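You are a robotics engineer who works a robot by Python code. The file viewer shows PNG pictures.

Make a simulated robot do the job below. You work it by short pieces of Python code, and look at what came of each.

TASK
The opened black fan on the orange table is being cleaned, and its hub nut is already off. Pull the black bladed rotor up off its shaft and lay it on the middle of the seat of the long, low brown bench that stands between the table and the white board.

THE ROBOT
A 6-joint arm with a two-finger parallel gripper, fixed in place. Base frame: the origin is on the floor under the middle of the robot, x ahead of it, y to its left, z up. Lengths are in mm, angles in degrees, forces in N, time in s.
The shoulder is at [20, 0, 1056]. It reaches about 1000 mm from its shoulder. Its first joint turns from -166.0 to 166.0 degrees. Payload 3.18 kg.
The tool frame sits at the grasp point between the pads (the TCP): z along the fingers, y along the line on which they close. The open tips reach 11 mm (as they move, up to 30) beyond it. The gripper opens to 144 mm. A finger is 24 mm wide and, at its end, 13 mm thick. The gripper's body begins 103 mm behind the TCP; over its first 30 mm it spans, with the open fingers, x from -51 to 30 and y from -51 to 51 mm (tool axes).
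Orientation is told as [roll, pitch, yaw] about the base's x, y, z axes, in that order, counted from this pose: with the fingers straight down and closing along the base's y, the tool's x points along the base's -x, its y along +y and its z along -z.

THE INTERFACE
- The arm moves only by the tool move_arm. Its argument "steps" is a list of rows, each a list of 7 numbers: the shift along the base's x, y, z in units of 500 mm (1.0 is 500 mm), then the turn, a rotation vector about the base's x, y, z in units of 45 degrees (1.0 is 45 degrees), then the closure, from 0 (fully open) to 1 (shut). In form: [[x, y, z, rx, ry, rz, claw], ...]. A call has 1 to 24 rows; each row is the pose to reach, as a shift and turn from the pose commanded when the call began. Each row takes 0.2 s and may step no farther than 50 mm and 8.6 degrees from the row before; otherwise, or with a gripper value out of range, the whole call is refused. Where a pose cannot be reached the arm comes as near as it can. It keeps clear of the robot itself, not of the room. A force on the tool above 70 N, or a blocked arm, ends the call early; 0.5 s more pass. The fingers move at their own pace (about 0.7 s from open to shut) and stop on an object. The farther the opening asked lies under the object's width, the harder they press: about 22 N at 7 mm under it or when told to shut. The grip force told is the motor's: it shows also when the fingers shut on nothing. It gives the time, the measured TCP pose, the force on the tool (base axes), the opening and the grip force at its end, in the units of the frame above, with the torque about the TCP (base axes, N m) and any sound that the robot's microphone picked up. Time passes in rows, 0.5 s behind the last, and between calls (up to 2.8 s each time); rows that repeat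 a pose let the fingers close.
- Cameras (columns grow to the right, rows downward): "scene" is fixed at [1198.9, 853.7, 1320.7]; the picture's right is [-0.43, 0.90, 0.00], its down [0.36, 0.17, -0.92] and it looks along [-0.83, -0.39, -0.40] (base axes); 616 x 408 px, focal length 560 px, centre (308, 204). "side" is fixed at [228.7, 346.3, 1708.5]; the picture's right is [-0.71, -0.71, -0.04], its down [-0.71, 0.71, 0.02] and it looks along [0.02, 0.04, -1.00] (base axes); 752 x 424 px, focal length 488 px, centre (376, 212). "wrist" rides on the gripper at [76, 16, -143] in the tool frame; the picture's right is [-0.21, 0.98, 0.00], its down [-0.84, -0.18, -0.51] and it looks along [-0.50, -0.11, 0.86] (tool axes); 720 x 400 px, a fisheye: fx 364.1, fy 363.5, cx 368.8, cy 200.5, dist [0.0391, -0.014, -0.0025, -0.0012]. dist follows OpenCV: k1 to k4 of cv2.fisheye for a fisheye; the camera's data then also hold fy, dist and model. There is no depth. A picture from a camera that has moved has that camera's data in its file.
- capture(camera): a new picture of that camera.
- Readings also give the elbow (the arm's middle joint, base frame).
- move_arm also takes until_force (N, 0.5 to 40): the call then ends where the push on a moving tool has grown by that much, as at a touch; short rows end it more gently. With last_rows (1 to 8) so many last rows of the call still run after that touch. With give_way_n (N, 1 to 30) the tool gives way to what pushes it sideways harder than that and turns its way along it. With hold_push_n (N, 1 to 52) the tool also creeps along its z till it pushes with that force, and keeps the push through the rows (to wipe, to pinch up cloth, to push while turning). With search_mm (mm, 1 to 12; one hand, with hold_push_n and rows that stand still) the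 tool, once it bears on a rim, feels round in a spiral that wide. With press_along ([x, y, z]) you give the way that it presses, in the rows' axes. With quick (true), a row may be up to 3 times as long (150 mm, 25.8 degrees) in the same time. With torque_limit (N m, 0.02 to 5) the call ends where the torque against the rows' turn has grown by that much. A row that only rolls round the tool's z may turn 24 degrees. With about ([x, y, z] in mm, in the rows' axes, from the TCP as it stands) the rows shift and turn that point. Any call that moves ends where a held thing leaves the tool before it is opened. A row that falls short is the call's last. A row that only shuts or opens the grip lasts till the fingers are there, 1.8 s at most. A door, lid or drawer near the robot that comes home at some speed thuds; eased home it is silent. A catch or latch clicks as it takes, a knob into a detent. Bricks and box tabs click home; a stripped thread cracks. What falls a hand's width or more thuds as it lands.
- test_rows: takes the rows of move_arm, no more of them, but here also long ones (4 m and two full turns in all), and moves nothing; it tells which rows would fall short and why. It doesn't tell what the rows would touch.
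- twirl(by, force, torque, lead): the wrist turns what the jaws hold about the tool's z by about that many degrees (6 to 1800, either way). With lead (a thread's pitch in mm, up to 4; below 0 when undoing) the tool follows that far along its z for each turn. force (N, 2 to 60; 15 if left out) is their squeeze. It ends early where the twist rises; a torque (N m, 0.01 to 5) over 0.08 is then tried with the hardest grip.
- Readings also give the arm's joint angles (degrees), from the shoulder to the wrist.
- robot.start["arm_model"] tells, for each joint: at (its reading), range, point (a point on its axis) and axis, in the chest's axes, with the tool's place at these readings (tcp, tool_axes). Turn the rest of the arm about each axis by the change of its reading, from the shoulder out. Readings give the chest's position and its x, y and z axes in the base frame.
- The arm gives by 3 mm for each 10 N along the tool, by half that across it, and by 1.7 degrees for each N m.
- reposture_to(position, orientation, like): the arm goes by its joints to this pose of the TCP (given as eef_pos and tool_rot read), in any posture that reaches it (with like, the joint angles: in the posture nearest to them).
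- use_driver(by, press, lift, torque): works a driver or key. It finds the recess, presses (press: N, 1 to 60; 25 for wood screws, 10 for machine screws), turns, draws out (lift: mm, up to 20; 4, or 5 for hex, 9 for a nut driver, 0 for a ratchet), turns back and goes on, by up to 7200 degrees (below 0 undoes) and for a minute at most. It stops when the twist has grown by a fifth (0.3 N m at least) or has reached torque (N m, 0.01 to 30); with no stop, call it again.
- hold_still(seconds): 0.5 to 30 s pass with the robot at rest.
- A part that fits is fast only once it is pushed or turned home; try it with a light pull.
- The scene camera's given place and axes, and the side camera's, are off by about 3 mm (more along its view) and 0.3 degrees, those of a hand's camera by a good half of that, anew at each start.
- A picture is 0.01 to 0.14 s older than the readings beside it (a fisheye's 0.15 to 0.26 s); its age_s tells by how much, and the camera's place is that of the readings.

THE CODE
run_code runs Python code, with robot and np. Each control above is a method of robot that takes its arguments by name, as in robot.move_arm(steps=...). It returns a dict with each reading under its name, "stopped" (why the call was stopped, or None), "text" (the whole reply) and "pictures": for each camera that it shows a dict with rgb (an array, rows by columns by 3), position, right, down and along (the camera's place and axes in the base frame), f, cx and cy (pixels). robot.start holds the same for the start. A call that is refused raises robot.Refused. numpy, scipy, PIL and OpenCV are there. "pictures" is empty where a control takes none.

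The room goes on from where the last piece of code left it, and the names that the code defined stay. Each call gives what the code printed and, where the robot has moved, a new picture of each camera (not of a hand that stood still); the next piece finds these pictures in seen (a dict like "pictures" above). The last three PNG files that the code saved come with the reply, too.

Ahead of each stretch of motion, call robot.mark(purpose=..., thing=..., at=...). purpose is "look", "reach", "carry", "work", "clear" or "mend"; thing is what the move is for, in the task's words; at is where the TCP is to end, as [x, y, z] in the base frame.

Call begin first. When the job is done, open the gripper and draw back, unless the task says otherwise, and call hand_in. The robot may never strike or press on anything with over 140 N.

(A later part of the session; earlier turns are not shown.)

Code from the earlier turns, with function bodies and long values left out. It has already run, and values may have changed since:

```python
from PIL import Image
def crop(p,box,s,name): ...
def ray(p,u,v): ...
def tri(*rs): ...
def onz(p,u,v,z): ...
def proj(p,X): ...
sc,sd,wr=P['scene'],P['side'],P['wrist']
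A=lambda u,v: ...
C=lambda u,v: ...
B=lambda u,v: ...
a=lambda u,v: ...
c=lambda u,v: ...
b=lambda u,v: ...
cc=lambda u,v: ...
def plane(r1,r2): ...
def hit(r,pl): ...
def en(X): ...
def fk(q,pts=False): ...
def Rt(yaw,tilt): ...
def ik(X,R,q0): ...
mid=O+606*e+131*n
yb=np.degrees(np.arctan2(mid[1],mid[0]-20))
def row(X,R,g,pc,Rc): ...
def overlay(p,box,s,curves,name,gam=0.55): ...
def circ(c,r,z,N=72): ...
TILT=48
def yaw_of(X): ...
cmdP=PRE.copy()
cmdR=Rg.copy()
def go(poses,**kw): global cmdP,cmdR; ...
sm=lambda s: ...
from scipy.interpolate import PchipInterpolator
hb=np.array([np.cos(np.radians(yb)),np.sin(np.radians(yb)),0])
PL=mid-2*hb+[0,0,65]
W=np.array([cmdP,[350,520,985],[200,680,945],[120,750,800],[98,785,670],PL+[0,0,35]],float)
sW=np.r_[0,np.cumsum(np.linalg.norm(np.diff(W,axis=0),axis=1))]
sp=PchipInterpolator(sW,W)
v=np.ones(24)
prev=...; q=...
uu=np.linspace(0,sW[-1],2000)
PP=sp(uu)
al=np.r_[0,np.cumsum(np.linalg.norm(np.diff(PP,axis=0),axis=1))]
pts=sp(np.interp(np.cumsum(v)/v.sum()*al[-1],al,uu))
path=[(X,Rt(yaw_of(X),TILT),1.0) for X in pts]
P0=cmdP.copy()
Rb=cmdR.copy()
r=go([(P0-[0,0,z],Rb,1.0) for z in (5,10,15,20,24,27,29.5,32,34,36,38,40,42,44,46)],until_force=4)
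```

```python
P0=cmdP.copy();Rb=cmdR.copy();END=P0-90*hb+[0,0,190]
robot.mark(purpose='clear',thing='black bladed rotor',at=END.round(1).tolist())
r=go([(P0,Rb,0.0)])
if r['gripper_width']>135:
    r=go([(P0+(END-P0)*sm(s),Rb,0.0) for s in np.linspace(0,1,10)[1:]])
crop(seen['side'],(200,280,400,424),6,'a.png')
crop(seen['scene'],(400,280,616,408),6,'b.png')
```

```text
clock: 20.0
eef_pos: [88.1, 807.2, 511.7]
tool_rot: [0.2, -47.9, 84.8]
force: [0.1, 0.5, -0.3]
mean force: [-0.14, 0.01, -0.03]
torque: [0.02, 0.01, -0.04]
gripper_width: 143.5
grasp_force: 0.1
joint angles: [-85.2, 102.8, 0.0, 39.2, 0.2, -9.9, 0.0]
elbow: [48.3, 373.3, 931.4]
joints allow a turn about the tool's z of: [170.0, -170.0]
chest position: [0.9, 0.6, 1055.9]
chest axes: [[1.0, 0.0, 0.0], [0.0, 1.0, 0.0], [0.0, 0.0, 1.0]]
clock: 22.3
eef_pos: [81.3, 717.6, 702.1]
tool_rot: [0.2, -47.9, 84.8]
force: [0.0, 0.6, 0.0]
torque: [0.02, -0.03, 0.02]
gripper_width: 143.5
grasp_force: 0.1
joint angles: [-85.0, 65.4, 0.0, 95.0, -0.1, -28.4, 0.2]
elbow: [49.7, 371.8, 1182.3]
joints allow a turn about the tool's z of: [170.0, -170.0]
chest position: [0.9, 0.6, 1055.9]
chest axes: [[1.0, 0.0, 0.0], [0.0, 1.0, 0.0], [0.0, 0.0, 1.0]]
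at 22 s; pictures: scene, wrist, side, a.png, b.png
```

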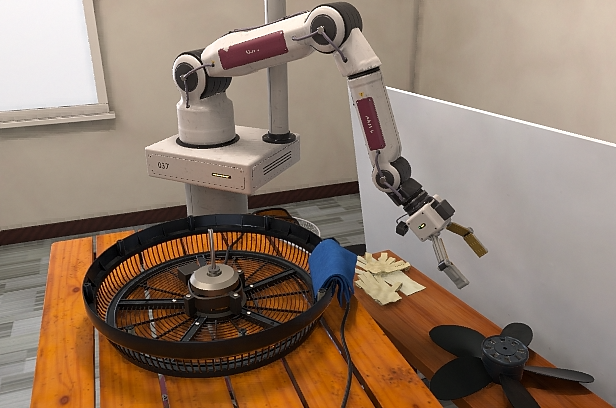

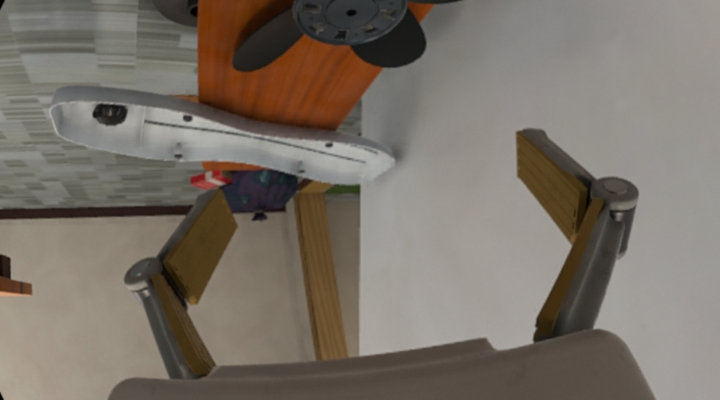

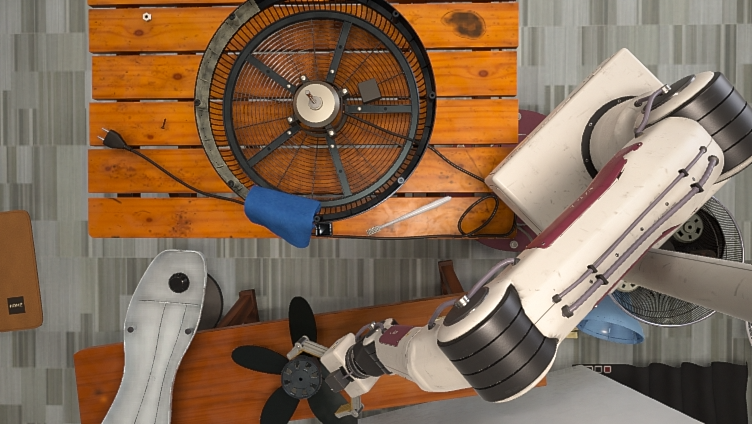

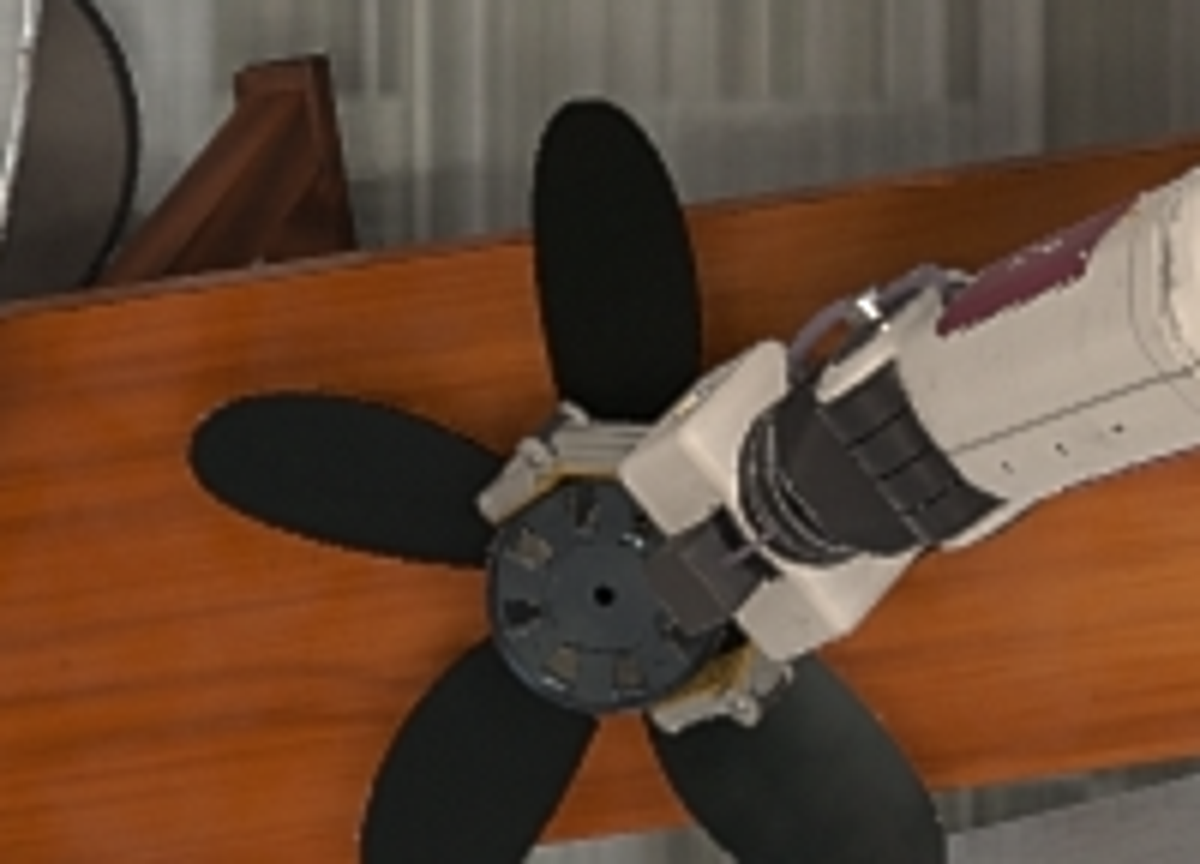

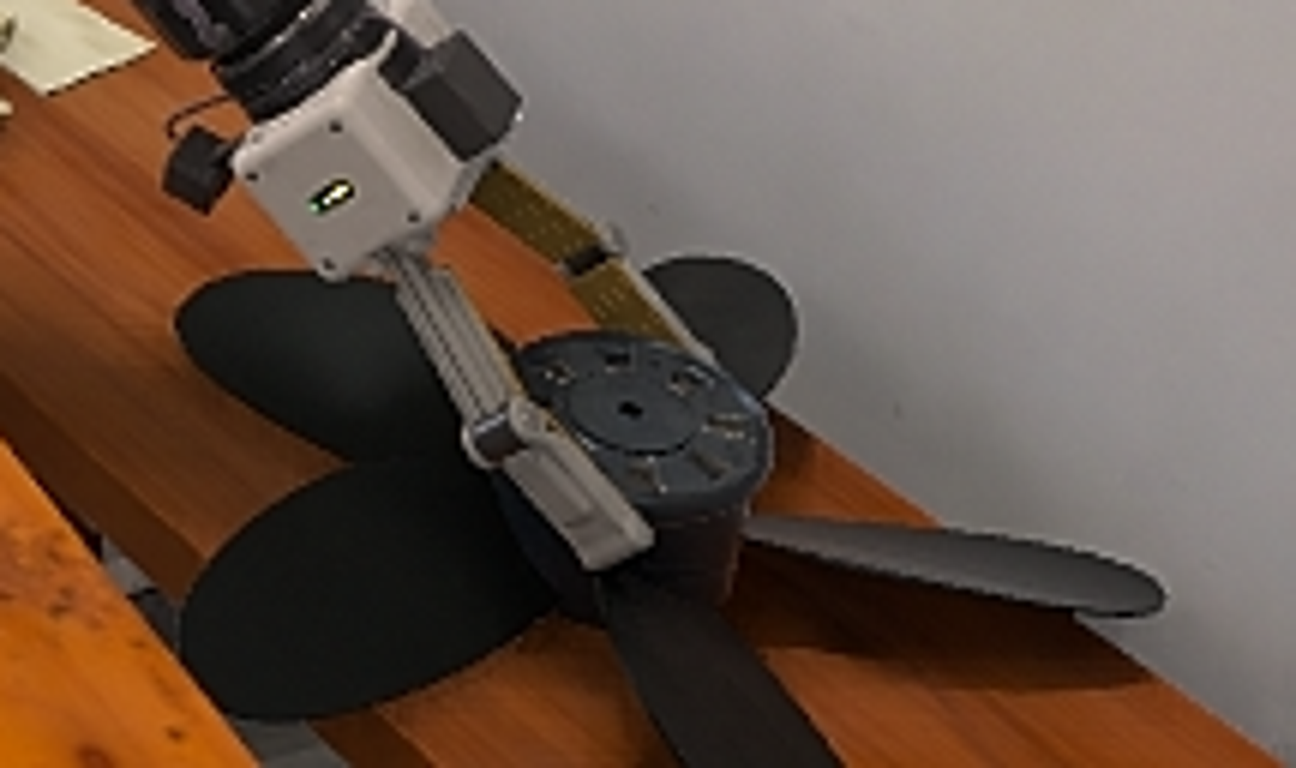

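```python
X,er=tri(ray(seen['side'],300.6,379.3),ray(seen['scene'],505,348.3),ray(seen['wrist'],351,13))
print(X,er,'off the middle (along, across):',(en(X)-en(mid))[:2])
Image.fromarray(np.vstack([sd['rgb'],seen['side']['rgb']])).resize((1128,1272)).save('a.png')
crop(seen['scene'],(400,280,616,408),6,'b.png')
```

```text
[ 87.9 813.3 520.4] [1.4, 2.7, 3.1] off the middle (along, across): [ 2.8 -2.8]
at 22 s; pictures: a.png, b.png
```

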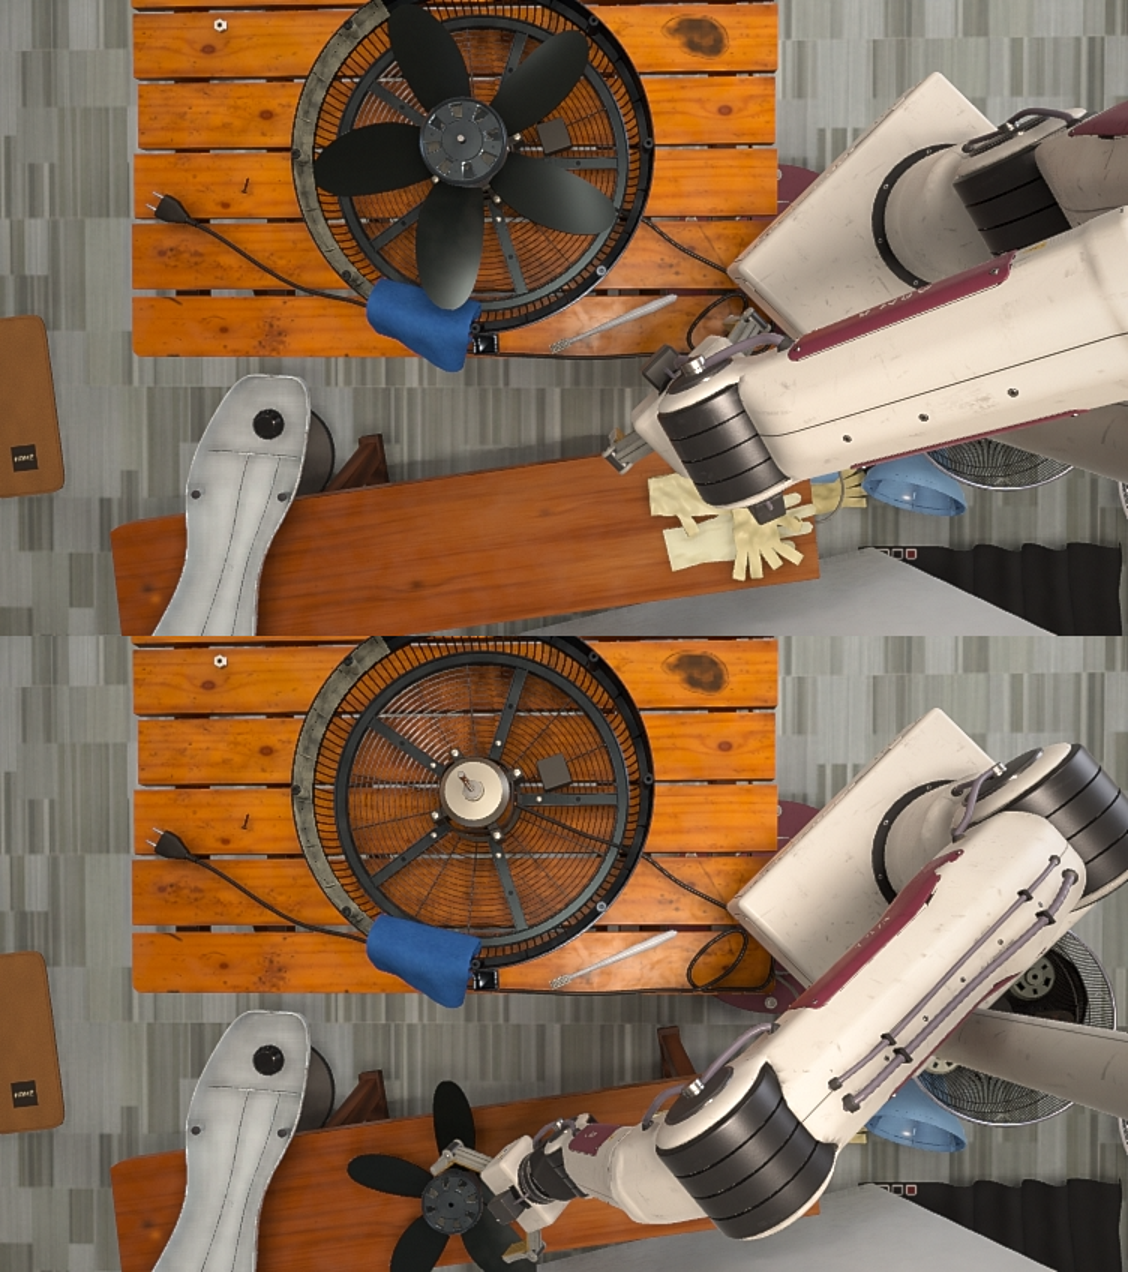

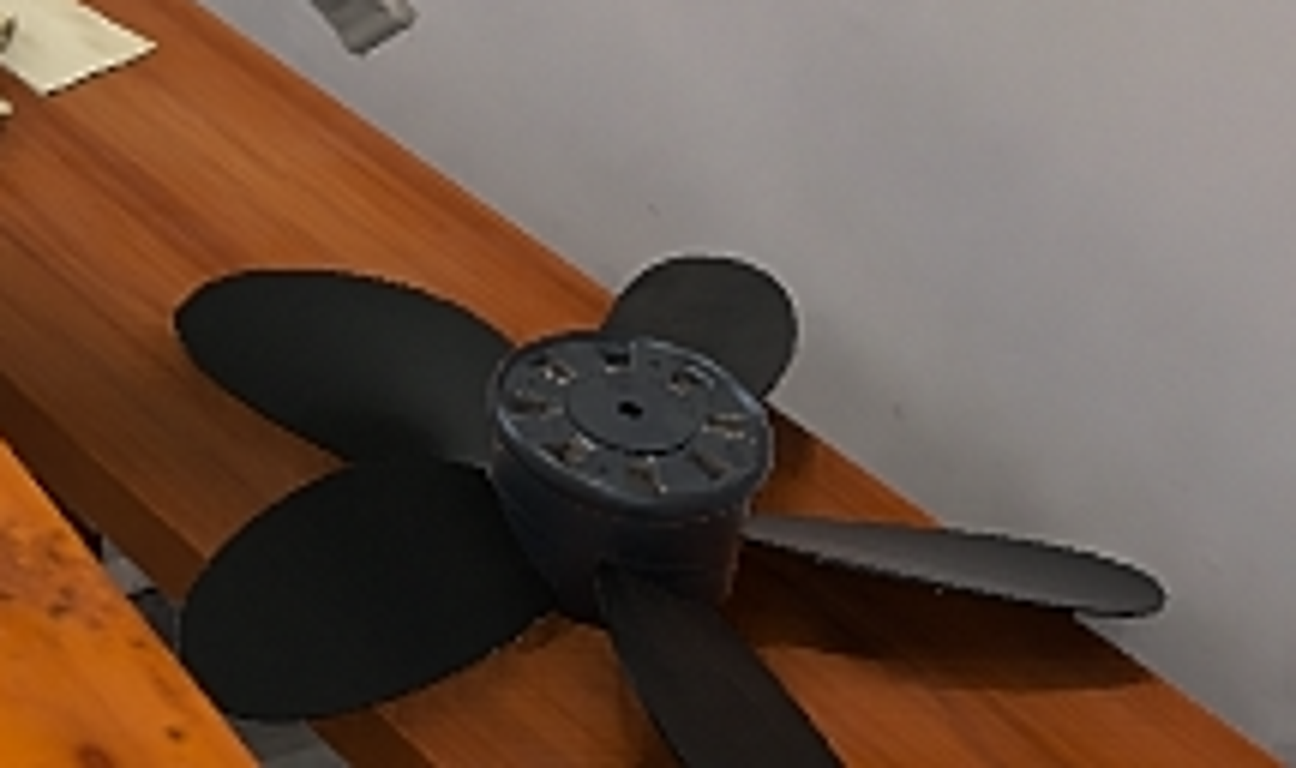

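Request:
hand_in()

```text
Handed in.
```

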